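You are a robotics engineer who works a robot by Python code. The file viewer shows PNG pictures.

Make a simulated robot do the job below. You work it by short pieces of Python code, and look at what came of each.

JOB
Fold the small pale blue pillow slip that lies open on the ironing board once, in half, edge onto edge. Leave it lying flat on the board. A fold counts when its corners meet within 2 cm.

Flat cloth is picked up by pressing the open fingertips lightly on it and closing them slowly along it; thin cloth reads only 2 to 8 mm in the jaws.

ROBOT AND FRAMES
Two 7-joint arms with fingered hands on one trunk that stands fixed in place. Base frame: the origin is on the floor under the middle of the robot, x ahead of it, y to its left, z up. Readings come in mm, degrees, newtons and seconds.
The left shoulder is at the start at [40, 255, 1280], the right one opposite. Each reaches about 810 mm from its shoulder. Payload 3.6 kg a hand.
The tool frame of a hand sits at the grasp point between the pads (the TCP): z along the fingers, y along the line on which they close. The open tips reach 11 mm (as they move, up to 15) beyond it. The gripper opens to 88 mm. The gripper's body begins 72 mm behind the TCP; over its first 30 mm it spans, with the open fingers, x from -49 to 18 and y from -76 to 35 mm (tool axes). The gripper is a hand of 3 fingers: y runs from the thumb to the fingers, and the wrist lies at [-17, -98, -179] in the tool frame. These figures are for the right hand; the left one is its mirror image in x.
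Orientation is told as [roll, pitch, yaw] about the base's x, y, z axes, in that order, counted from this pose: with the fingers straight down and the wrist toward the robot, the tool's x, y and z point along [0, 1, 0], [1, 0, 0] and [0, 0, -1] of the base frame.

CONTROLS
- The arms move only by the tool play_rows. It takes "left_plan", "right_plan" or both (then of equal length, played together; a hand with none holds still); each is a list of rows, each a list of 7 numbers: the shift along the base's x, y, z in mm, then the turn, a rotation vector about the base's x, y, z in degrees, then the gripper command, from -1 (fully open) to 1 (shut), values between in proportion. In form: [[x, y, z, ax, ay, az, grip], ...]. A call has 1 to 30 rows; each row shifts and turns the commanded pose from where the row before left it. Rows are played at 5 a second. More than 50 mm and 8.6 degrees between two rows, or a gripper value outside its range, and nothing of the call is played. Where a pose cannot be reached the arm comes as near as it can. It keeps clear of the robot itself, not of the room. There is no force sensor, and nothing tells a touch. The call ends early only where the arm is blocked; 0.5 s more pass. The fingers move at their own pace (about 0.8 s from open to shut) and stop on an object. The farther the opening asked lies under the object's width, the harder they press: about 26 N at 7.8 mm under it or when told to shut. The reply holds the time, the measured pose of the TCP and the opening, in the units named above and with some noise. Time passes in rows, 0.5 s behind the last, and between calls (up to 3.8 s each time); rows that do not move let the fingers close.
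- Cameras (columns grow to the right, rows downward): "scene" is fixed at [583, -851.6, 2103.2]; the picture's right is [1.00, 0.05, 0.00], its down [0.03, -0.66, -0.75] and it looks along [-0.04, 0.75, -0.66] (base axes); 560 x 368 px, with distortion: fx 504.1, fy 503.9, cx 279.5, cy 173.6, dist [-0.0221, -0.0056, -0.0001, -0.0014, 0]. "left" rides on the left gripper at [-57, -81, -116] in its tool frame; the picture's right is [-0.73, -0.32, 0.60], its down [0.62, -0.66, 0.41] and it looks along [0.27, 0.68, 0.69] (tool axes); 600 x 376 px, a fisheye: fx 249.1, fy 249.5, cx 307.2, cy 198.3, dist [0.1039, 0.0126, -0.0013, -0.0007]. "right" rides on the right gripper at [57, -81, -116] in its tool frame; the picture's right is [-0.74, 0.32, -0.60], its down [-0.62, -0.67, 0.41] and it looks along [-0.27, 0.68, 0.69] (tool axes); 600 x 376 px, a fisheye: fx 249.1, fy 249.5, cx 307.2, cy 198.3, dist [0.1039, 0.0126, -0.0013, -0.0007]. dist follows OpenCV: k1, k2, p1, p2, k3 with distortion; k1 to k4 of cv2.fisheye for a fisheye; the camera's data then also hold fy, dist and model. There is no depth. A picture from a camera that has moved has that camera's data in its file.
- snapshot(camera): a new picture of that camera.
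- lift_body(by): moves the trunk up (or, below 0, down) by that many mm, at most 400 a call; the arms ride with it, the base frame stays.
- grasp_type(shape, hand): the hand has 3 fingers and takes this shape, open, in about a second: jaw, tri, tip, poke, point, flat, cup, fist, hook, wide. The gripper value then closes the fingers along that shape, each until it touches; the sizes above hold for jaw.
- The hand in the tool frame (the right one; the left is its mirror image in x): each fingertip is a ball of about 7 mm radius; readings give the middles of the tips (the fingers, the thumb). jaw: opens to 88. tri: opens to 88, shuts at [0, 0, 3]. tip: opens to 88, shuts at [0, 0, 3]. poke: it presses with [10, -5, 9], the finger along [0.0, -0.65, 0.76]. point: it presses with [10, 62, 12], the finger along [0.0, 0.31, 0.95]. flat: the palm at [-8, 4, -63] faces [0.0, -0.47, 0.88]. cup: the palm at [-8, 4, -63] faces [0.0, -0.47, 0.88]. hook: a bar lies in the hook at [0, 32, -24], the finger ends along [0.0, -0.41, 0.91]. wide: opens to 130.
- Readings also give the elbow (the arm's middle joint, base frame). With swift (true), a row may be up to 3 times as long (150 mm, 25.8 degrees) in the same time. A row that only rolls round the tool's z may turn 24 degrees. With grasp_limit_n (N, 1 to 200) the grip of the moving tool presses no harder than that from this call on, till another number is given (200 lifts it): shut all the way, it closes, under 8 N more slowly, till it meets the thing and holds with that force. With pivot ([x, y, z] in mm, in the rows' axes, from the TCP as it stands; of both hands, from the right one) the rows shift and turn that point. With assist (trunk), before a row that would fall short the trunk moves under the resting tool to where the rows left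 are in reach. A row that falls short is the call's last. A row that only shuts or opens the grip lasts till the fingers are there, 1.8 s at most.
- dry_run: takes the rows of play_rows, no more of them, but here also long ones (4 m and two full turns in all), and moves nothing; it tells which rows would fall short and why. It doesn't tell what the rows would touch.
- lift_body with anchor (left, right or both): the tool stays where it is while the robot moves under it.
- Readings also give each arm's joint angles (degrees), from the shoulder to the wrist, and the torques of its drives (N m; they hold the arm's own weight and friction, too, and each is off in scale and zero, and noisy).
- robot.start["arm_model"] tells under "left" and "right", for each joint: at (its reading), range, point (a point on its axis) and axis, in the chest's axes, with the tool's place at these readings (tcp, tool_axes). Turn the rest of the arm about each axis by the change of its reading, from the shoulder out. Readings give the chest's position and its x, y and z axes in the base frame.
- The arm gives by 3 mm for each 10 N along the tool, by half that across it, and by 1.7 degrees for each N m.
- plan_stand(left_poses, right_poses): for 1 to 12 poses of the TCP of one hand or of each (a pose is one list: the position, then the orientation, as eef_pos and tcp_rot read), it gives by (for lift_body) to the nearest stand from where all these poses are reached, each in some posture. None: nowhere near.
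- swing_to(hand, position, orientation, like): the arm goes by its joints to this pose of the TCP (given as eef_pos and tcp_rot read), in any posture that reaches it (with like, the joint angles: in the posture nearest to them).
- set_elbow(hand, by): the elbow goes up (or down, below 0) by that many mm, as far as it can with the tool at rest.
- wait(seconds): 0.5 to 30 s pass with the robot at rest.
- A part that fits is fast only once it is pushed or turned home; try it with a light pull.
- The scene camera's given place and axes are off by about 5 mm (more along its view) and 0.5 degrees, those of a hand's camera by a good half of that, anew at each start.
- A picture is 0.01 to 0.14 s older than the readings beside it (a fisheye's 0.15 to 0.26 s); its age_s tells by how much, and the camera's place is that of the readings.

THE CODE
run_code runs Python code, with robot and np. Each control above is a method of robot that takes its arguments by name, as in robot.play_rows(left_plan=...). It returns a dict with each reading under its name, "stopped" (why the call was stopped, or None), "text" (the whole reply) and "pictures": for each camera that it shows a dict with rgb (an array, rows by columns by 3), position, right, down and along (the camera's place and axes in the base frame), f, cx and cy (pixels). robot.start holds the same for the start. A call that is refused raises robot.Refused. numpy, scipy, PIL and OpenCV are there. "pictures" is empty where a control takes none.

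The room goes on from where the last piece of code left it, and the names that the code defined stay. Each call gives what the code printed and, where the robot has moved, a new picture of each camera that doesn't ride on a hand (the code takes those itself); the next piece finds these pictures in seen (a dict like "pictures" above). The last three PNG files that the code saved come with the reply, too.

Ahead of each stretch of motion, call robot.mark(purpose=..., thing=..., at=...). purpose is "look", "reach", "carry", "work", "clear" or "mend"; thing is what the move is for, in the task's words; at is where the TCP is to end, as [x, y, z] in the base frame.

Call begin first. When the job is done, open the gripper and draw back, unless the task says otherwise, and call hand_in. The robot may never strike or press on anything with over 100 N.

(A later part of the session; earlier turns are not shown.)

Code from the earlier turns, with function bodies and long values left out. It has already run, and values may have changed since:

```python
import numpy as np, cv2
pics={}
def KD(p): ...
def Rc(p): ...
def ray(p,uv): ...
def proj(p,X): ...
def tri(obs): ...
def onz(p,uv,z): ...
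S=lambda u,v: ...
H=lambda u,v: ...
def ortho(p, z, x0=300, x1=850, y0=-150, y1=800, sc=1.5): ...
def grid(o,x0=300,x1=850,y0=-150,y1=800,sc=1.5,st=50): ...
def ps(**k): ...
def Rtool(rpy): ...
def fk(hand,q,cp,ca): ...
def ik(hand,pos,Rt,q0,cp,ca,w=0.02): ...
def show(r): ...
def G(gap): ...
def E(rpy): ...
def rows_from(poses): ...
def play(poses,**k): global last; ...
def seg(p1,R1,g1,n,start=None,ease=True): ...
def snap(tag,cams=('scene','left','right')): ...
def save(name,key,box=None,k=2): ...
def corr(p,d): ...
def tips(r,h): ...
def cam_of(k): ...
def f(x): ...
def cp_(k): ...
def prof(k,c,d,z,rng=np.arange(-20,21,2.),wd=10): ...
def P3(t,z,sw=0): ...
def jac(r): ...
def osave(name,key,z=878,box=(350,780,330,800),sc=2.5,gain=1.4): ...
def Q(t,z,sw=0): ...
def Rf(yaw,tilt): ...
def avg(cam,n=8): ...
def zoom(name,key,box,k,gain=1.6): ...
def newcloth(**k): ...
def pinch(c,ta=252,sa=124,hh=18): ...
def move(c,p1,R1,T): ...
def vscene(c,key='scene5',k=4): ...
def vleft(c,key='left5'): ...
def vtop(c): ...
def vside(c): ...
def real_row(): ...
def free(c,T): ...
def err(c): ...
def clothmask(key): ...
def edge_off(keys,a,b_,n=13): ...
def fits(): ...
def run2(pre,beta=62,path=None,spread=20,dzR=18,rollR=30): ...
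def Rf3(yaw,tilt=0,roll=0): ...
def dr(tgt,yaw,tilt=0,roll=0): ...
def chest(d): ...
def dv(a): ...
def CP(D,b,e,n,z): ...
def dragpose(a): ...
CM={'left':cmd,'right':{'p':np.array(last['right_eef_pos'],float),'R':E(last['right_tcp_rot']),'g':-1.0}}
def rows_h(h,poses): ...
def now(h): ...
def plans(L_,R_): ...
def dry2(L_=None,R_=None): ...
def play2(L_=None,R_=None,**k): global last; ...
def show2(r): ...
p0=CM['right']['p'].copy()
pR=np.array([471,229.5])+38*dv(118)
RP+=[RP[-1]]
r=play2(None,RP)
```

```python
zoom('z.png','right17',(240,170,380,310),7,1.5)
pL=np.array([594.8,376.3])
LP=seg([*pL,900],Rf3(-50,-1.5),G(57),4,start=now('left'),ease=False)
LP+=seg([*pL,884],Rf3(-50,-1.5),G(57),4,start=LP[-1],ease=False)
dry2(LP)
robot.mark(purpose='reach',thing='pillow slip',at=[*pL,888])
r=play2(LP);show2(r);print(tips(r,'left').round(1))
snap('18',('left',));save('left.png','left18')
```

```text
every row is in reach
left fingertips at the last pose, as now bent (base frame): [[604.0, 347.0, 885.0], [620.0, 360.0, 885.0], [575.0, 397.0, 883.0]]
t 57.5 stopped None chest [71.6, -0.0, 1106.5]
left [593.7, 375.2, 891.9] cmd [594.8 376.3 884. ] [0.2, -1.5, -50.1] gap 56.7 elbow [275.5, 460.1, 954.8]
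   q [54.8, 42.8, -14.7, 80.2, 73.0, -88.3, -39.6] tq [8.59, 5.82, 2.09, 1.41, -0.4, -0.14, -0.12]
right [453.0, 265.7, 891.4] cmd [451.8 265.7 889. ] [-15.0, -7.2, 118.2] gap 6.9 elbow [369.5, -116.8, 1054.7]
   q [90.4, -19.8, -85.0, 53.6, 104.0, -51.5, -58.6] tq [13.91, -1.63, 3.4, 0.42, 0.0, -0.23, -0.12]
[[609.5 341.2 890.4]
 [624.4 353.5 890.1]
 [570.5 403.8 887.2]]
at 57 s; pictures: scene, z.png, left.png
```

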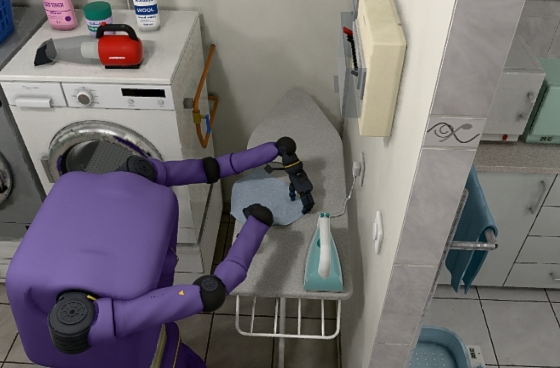

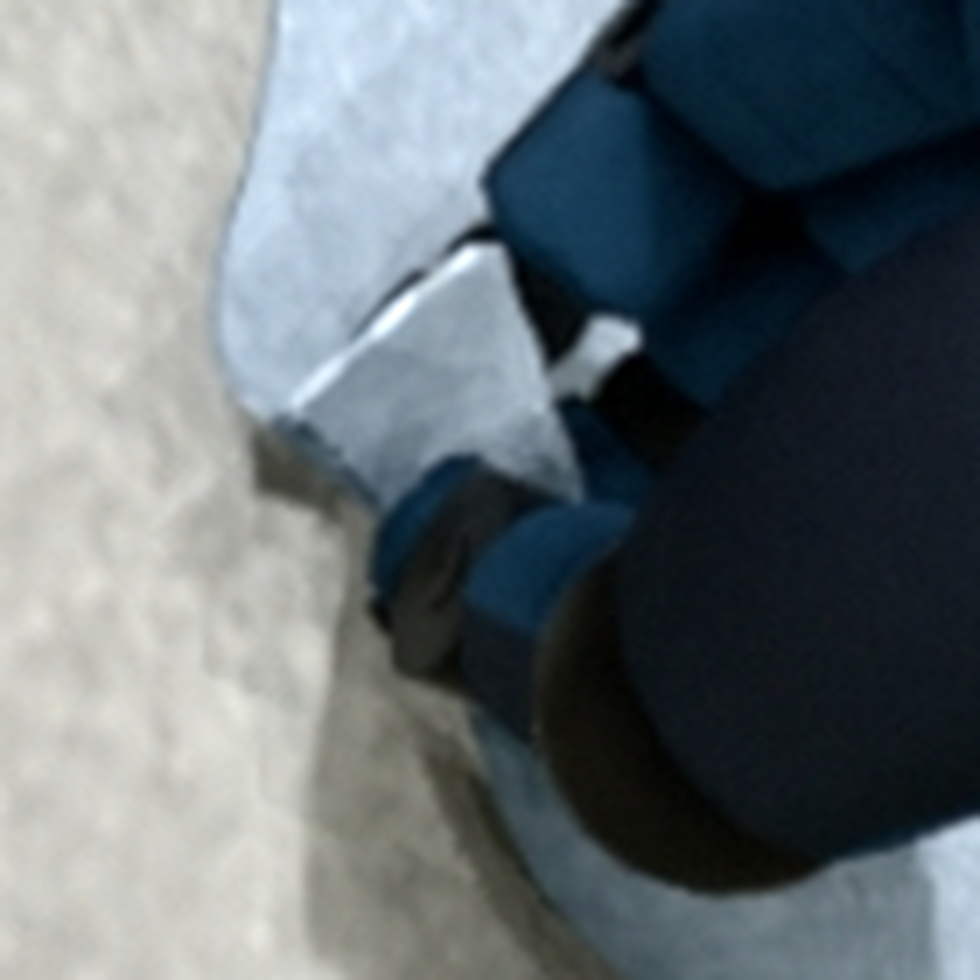

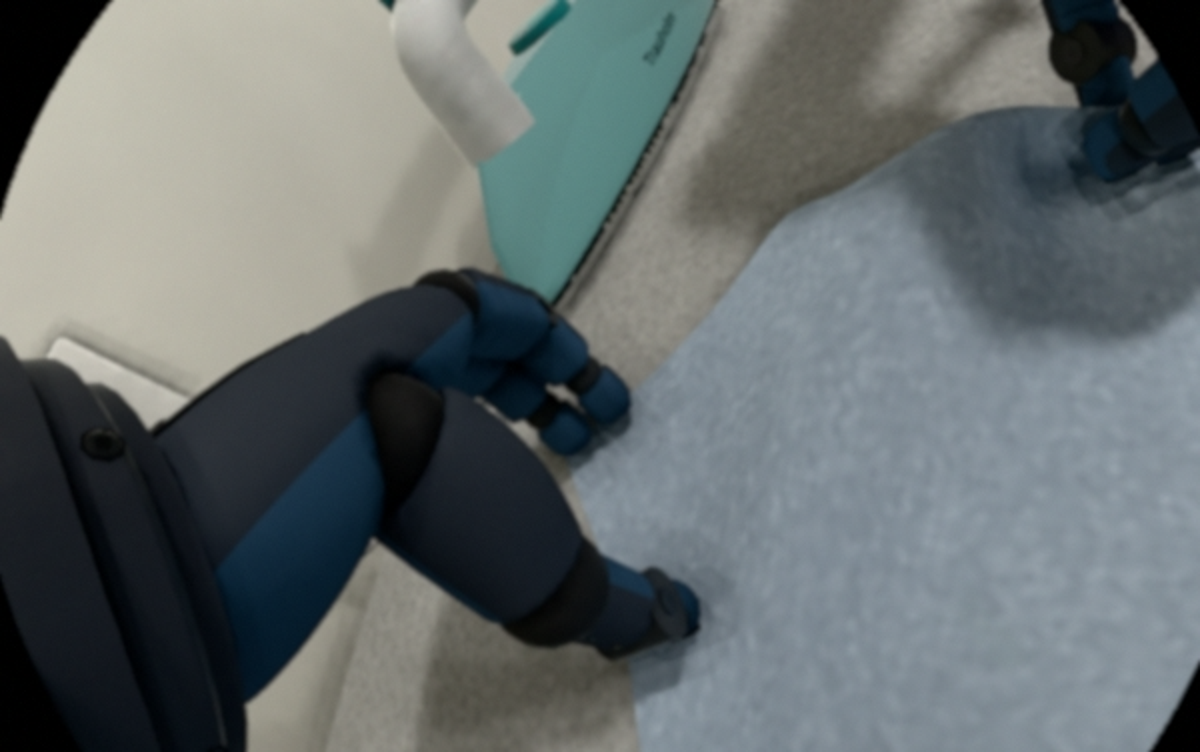

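```python
robot.mark(purpose='work',thing='pillow slip',at=[*(pL+8*dv(130)),888])
LP=seg([*(pL+8*dv(130)),885],Rf3(-50,-2),1.0,13,start=now('left'),ease=False);LP+=[LP[-1]]
r=play2(LP);show2(r);print(r['left_fingertips'])
snap('19');save('right.png','right19');save('left.png','left19');zoom('z.png','left19',(230,170,370,310),7,1.7)
```

```text
t 63.5 stopped None chest [71.9, -0.2, 1106.4]
left [590.1, 379.5, 893.2] cmd [589.7 382.4 885. ] [0.0, -2.6, -50.1] gap 0.0 elbow [266.3, 465.8, 953.2]
   q [53.4, 43.8, -13.3, 80.8, 74.5, -87.9, -40.3] tq [6.99, 7.35, 2.11, 0.79, -0.9, -0.83, -0.23]
right [453.0, 265.7, 891.4] cmd [451.8 265.7 889. ] [-15.0, -7.2, 118.2] gap 7.2 elbow [369.5, -116.8, 1054.7]
   q [90.5, -19.9, -85.0, 53.6, 104.0, -51.5, -58.6] tq [14.41, -2.02, 3.32, 0.26, -0.09, -0.17, -0.13]
[[-10.5, 5.9, 3.4], [9.7, 5.9, 3.7], [-0.2, -2.7, 2.5]]
at 64 s; pictures: scene, right.png, left.png, z.png
```

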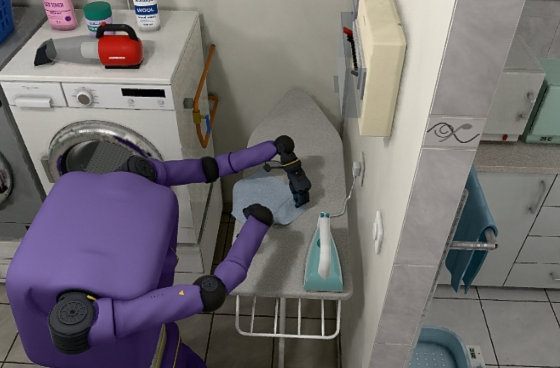

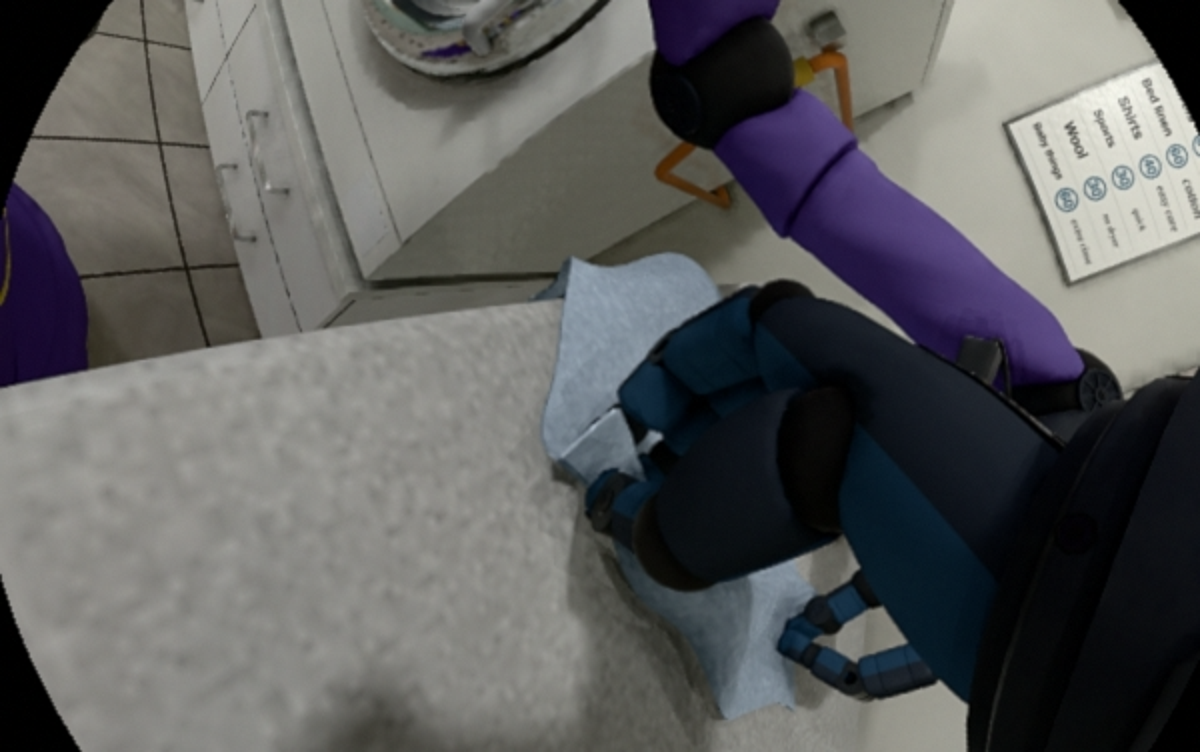

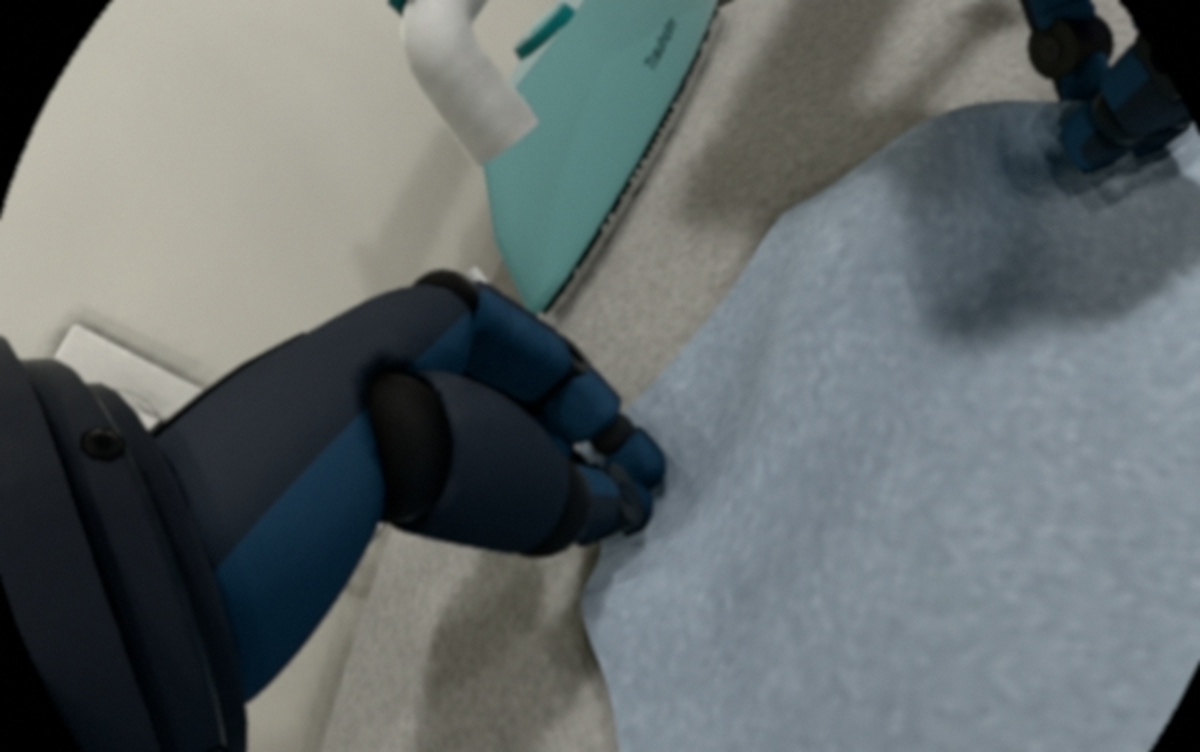

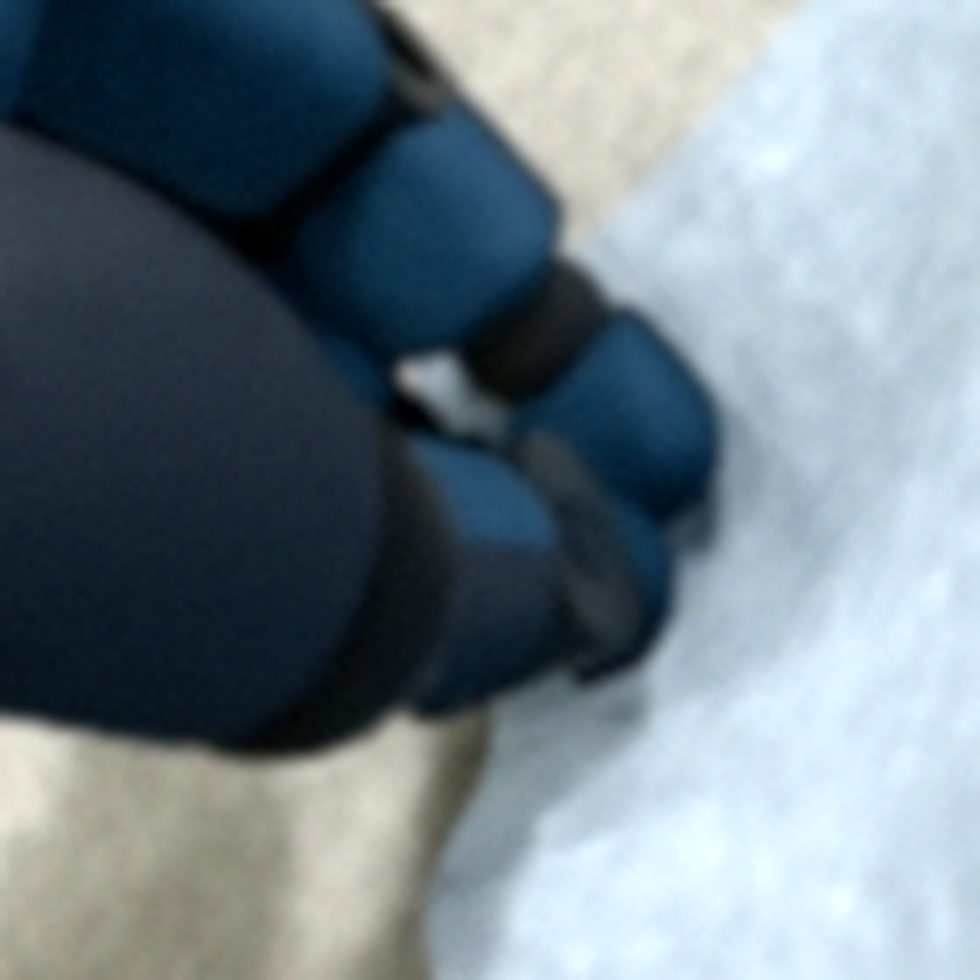

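```python
p0=CM['left']['p'].copy()
LP=[(p0+[0,0,14],Rf3(-50,-1.5),G(4)),(p0+[1,-1,28],Rf3(-50,-0.5),G(8))]
LP+=seg([596,373,914],Rf3(-50,1),G(73),4,start=LP[-1],ease=False)
robot.mark(purpose='mend',thing='pillow slip',at=[596,373,914])
r=play2(LP);show2(r)
snap('20');save('left.png','left20');osave('o1.png','left20',z=879,box=(520,690,280,450),sc=5,gain=1.5);save('right.png','right20')
```

```text
t 65.4 stopped None chest [72.2, 1.4, 1106.2]
left [596.1, 371.5, 916.3] cmd [596. 373. 914.] [-0.1, 0.6, -50.1] gap 72.0 elbow [285.1, 463.8, 969.4]
   q [59.5, 42.6, -16.6, 79.9, 72.3, -92.3, -37.0] tq [12.51, 5.61, 3.64, 2.96, 0.32, 0.32, 0.01]
right [453.1, 266.0, 891.4] cmd [451.8 265.7 889. ] [-14.9, -7.2, 118.2] gap 7.2 elbow [367.1, -121.2, 1056.2]
   q [90.5, -19.7, -85.0, 53.9, 103.9, -51.5, -58.4] tq [14.15, -1.25, 3.13, 0.14, -0.14, -0.04, -0.13]
at 65 s; pictures: scene, left.png, o1.png, right.png
```

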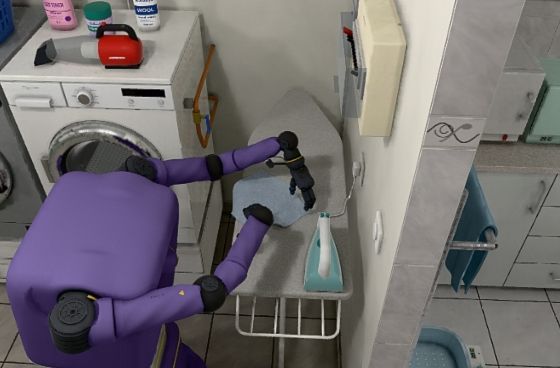

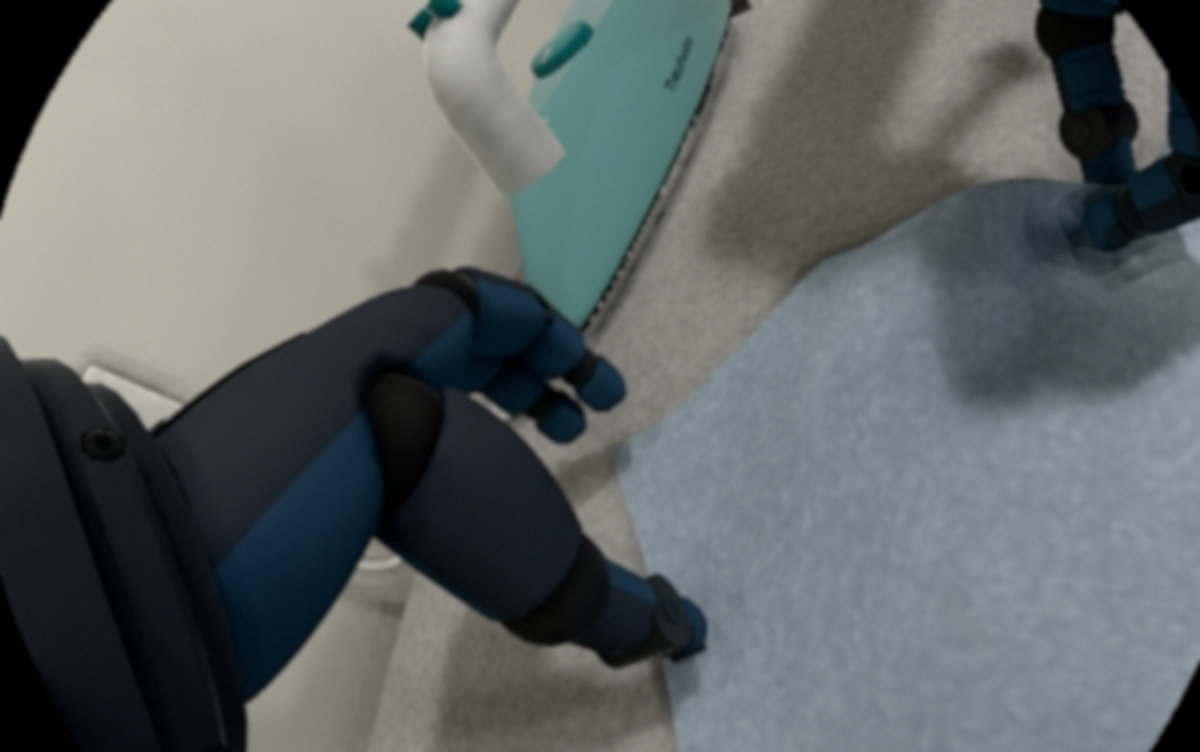

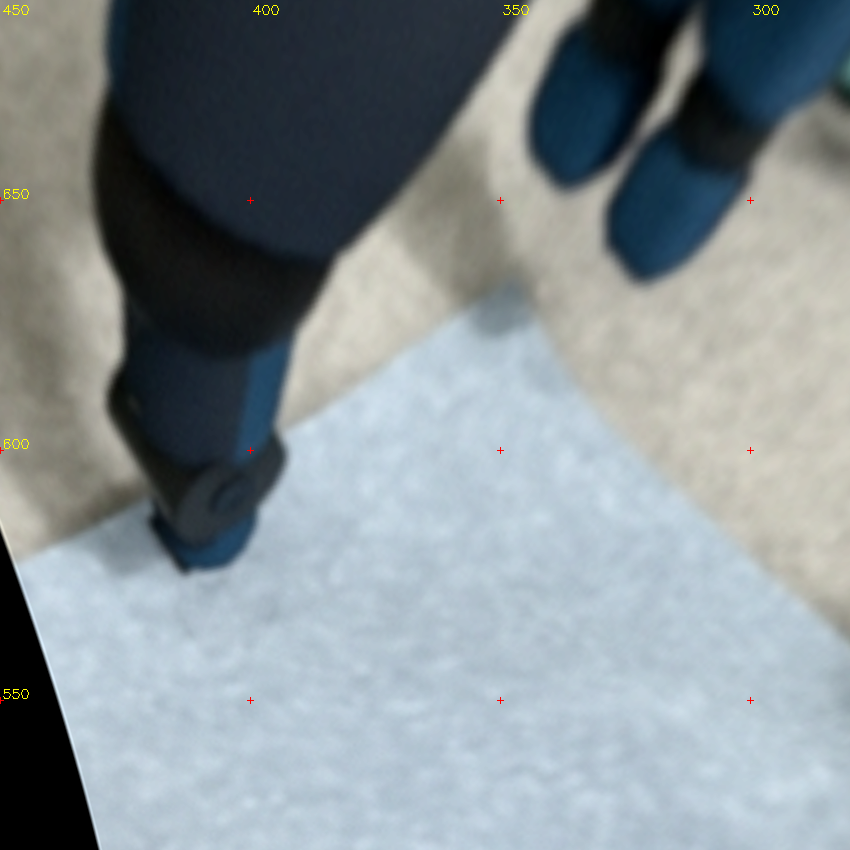

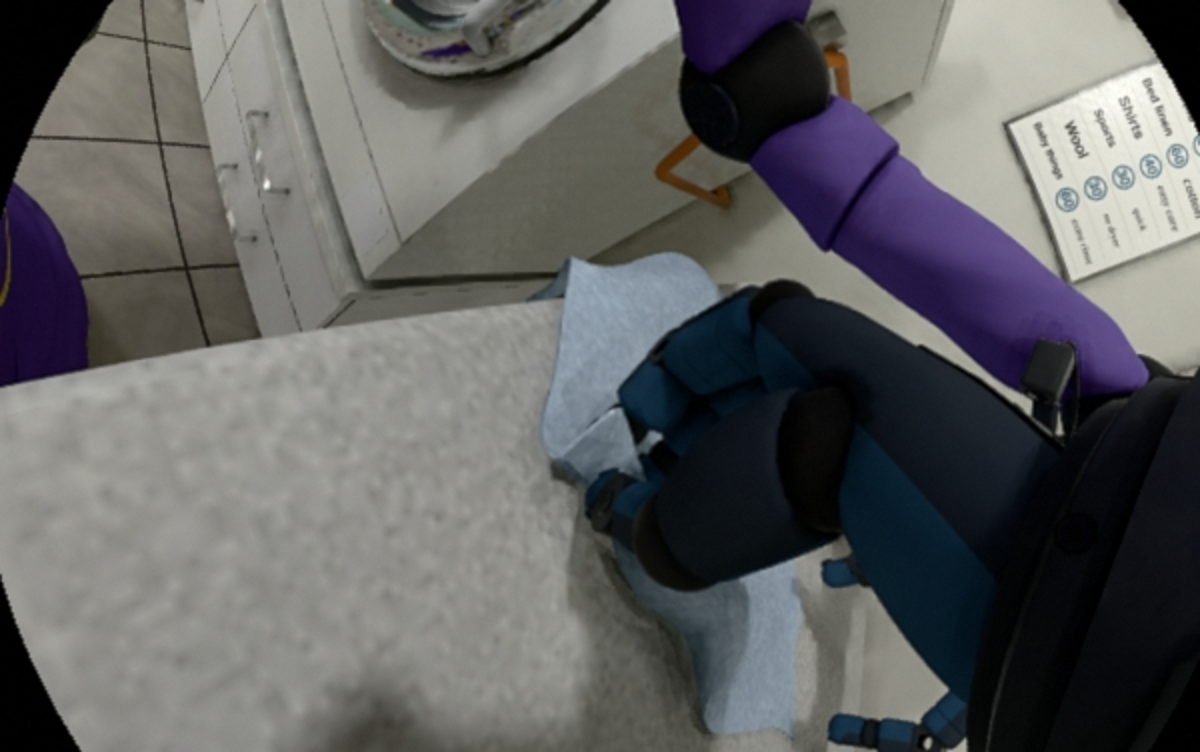

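```python
pL=np.array([594.5,379.3])
LP=seg([*pL,899],Rf3(-58,-0.5),-1,3,start=now('left'),ease=False)
LP+=seg([*pL,886.5],Rf3(-58,-0.5),-1,3,start=LP[-1],ease=False)
robot.mark(purpose='reach',thing='pillow slip',at=[*pL,889])
r=play2(LP);show2(r);print(tips(r,'left').round(1))
snap('21',('left','right'));save('left.png','left21');zoom('z.png','right21',(330,250,500,376),7,1.5)
```

```text
t 67.0 stopped None chest [72.0, 1.3, 1106.2]
left [592.9, 379.4, 890.5] cmd [594.5 379.3 886.5] [0.1, -0.9, -58.0] gap 88.0 elbow [285.7, 454.9, 966.3]
   q [57.9, 42.1, -16.2, 74.8, 75.9, -91.9, -48.9] tq [12.4, 5.13, 3.28, 2.91, 0.23, 0.09, 0.08]
right [453.1, 265.9, 891.4] cmd [451.8 265.7 889. ] [-15.0, -7.2, 118.2] gap 7.2 elbow [367.1, -121.2, 1056.2]
   q [90.5, -19.7, -85.0, 53.9, 103.9, -51.5, -58.5] tq [13.68, -1.45, 3.39, -0.1, -0.1, -0.06, -0.16]
[[611.7 331.  887.6]
 [627.6 340.7 887.3]
 [565.5 423.4 888.4]]
at 67 s; pictures: scene, left.png, z.png
```

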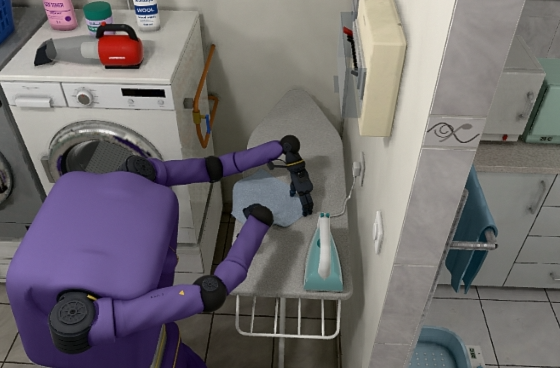

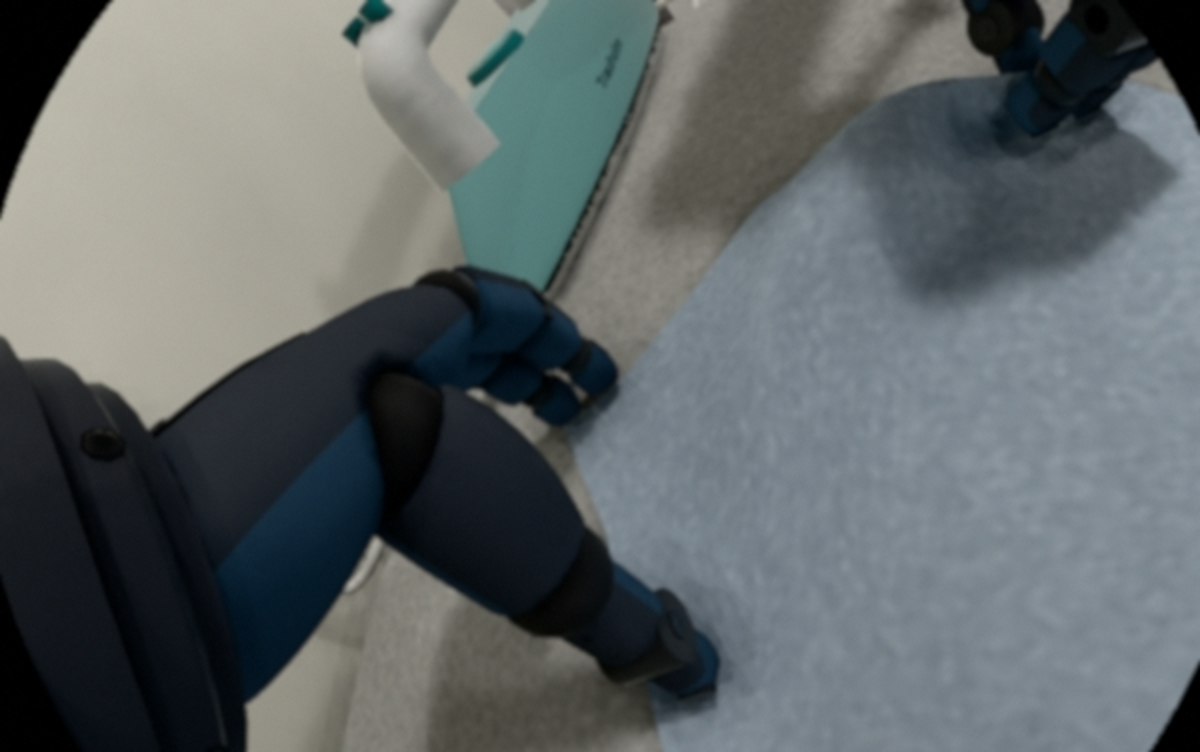

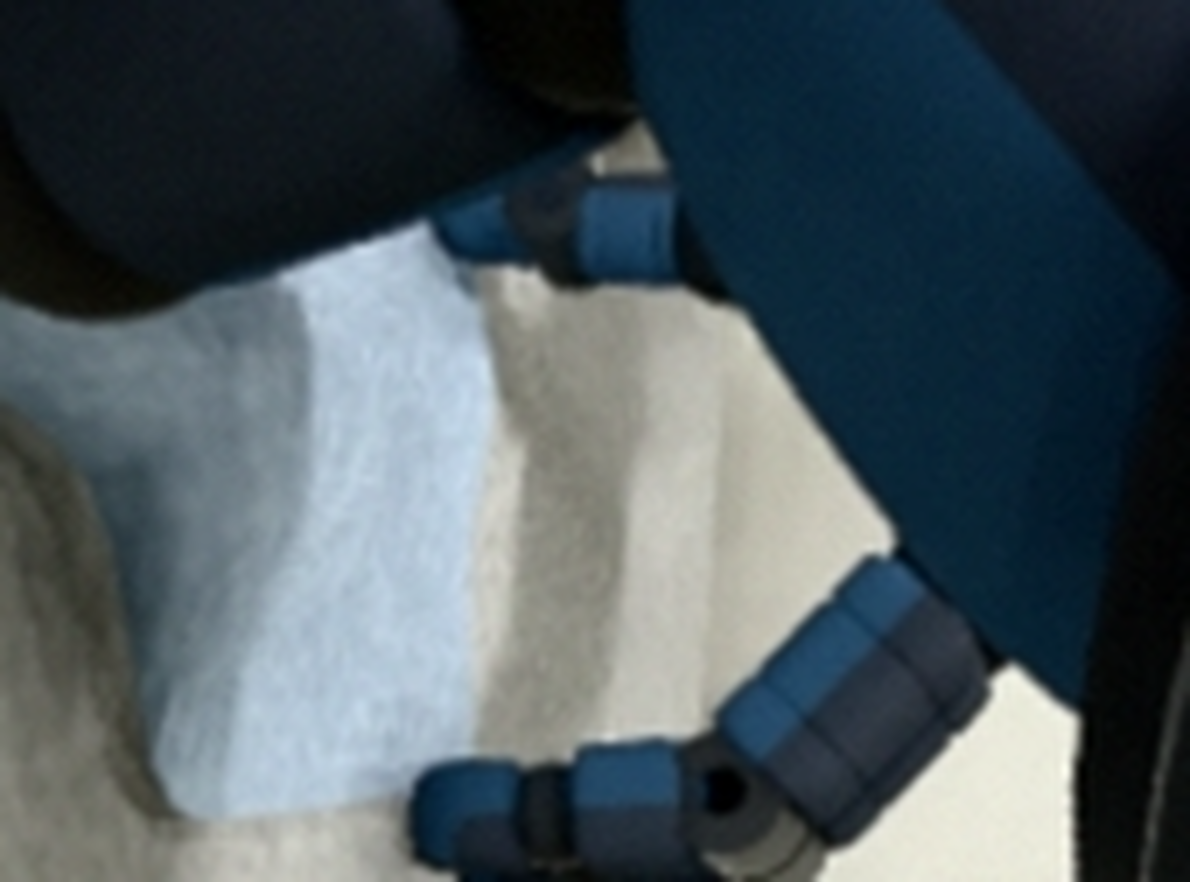

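```python
robot.mark(purpose='work',thing='pillow slip',at=[*(pL+20*dv(122)),888])
LP=[(np.r_[pL,885],Rf3(-58,-0.5),-1)]
LP+=seg([*(pL+10*dv(122)),885.5],Rf3(-58,-1),G(46),8,start=LP[-1],ease=False)
r=play2(LP);show2(r);print(tips(r,'left').round(1))
snap('22',('left','right'));save('left.png','left22');zoom('z.png','right22',(330,250,500,376),7,1.5)
```

```text
t 69.4 stopped None chest [71.2, 0.9, 1105.0]
left [589.2, 387.0, 893.2] cmd [589.2 387.8 885.5] [0.2, -0.9, -58.0] gap 50.6 elbow [275.3, 462.8, 965.4]
   q [57.4, 43.2, -15.5, 75.0, 76.8, -92.3, -49.5] tq [8.77, 7.25, 2.07, 1.26, -0.82, -0.52, -0.08]
right [453.3, 265.7, 891.4] cmd [451.8 265.7 889. ] [-15.0, -7.2, 118.2] gap 7.1 elbow [367.3, -120.3, 1059.7]
   q [90.5, -19.9, -84.9, 53.6, 103.9, -51.5, -58.6] tq [14.06, -2.02, 3.36, 0.53, 0.05, -0.22, -0.07]
[[597.3 355.1 889.8]
 [614.3 365.8 890.2]
 [570.5 416.  889.8]]
at 70 s; pictures: scene, left.png, z.png
```

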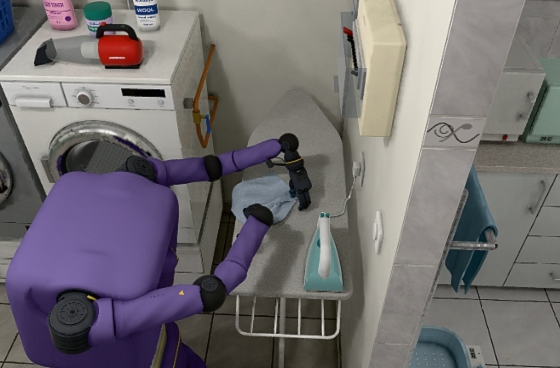

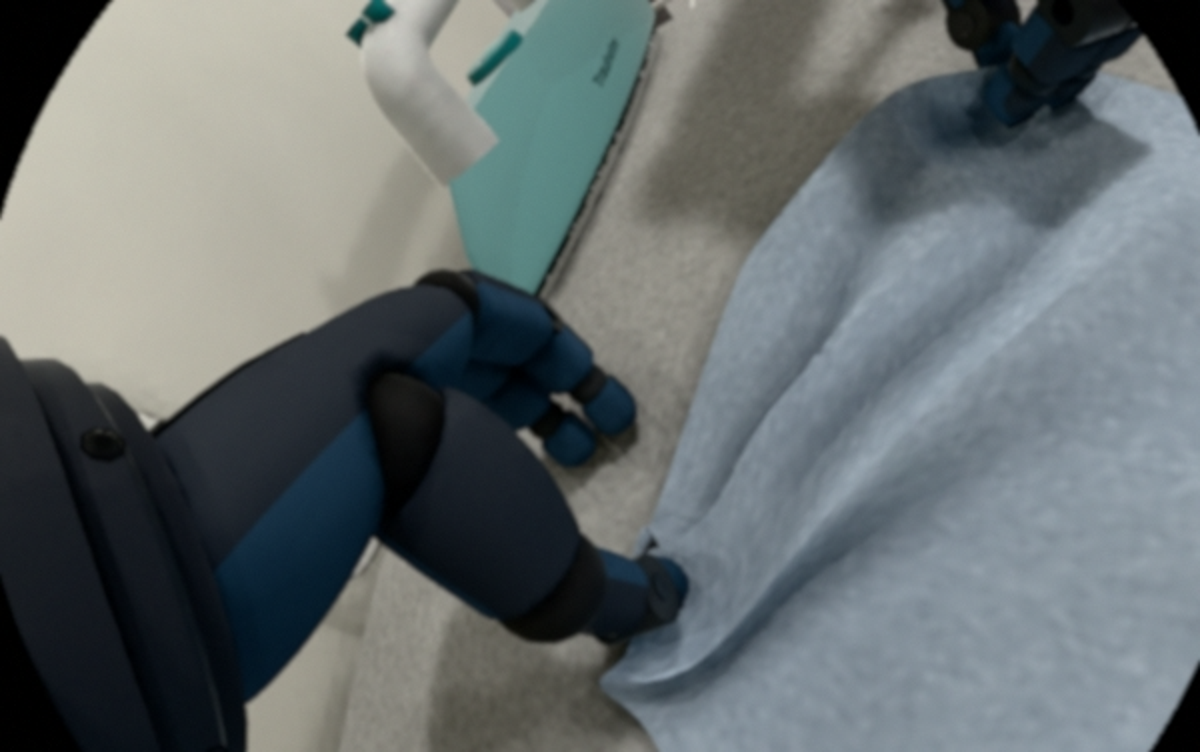

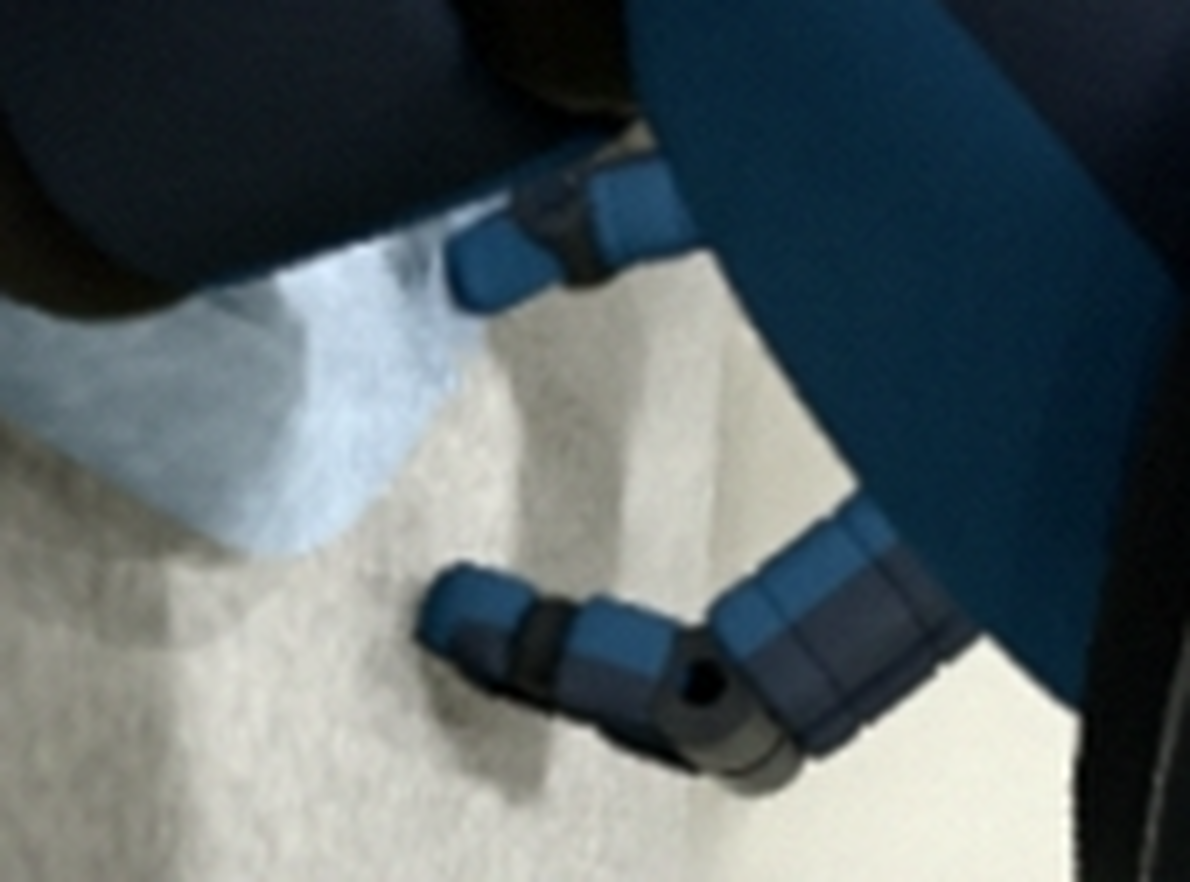

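```python
pics['scene22']=avg('scene',4);pics['left22b']=avg('left',2)
zoom('z.png','left22b',(260,200,420,376),6,1.7);zoom('s.png','scene22',(220,150,340,250),9,1.4);osave('o1.png','left22b',z=879,box=(420,690,230,500),sc=4,gain=1.5)
```

```text
at 71 s; pictures: z.png, s.png, o1.png
```

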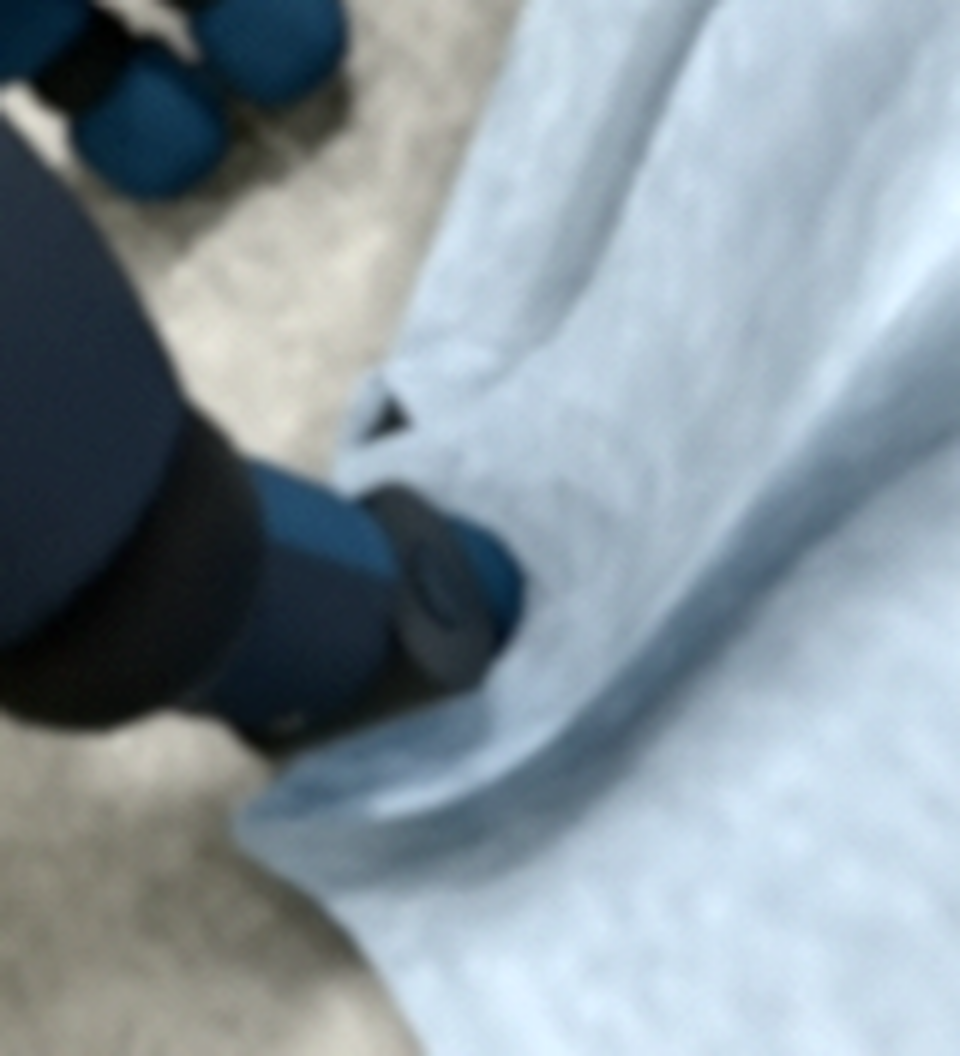

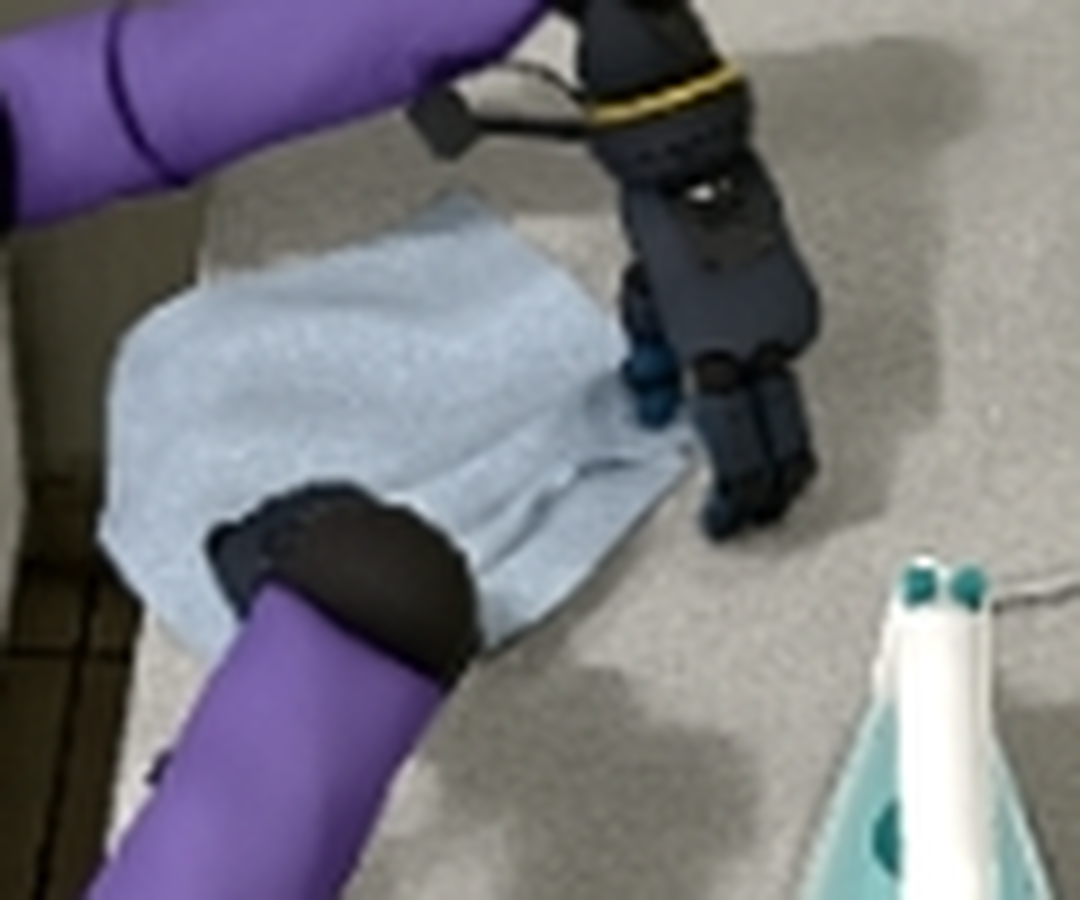

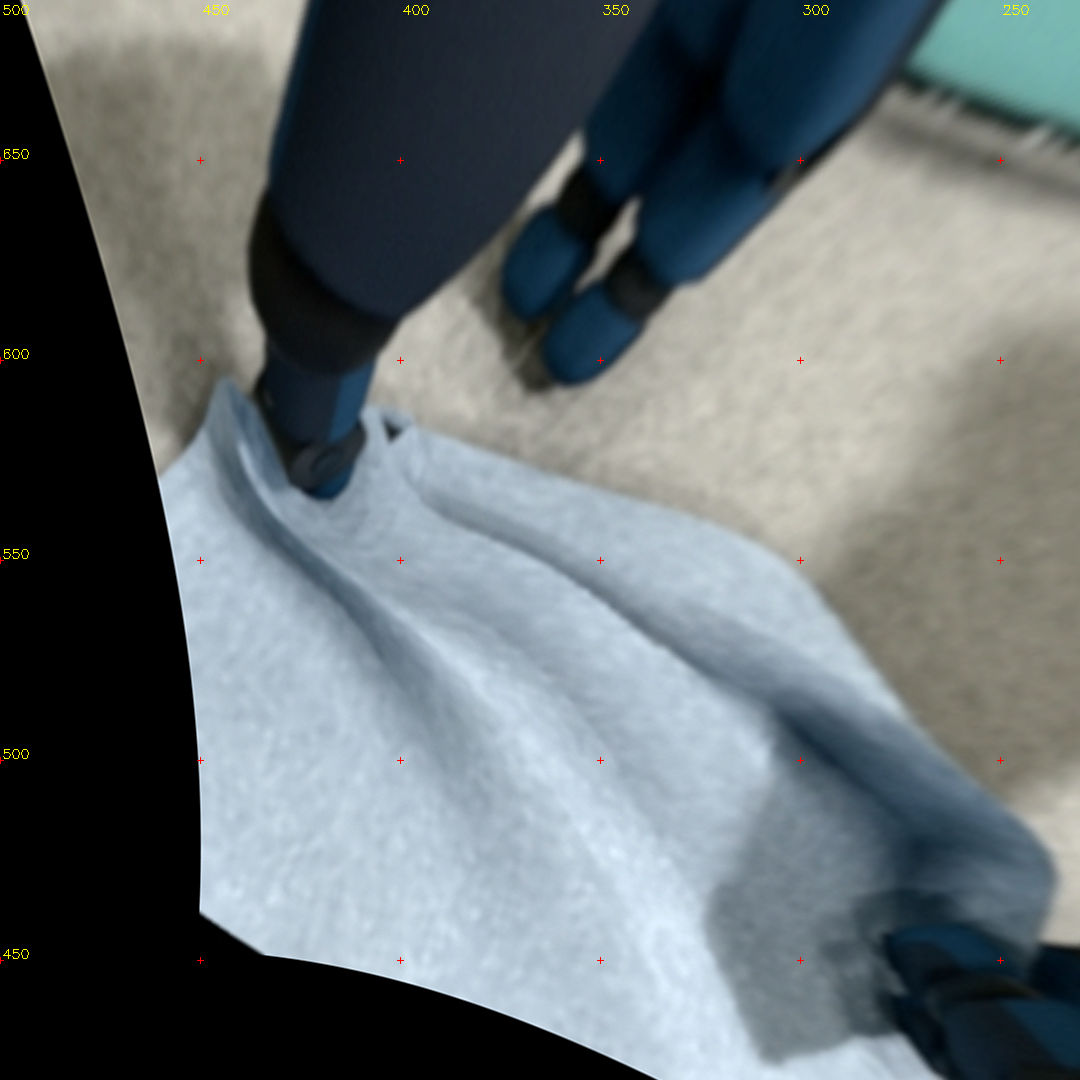

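```python
p0=CM['left']['p'].copy()
LP=[(p0+[0,0,14],Rf3(-58,-1),G(46)),(p0+[1,-2,30],Rf3(-58,-1),G(46)),(p0+[2,-3,42],Rf3(-58,-1),G(46))]
robot.mark(purpose='mend',thing='pillow slip',at=list(LP[-1][0]))
r=play2(LP);show2(r)
snap('23');save('left.png','left23');osave('o1.png','left23',z=879,box=(420,690,230,500),sc=4,gain=1.5);zoom('s.png','scene23',(220,150,340,250),9,1.4)
```

```text
t 71.9 stopped None chest [71.7, 1.7, 1105.6]
left [590.8, 384.7, 931.1] cmd [591.2 384.8 927.5] [0.0, -0.9, -58.0] gap 45.1 elbow [290.7, 462.9, 982.4]
   q [62.3, 43.2, -15.9, 75.4, 77.1, -96.1, -46.4] tq [12.78, 4.72, 3.43, 2.75, 0.33, 0.2, 0.03]
right [453.3, 265.9, 891.4] cmd [451.8 265.7 889. ] [-15.0, -7.1, 118.2] gap 7.1 elbow [366.7, -122.6, 1055.9]
   q [90.5, -19.7, -85.0, 53.9, 103.9, -51.5, -58.4] tq [14.19, -1.4, 3.28, 0.83, -0.04, -0.04, -0.04]
at 72 s; pictures: scene, left.png, o1.png, s.png
```

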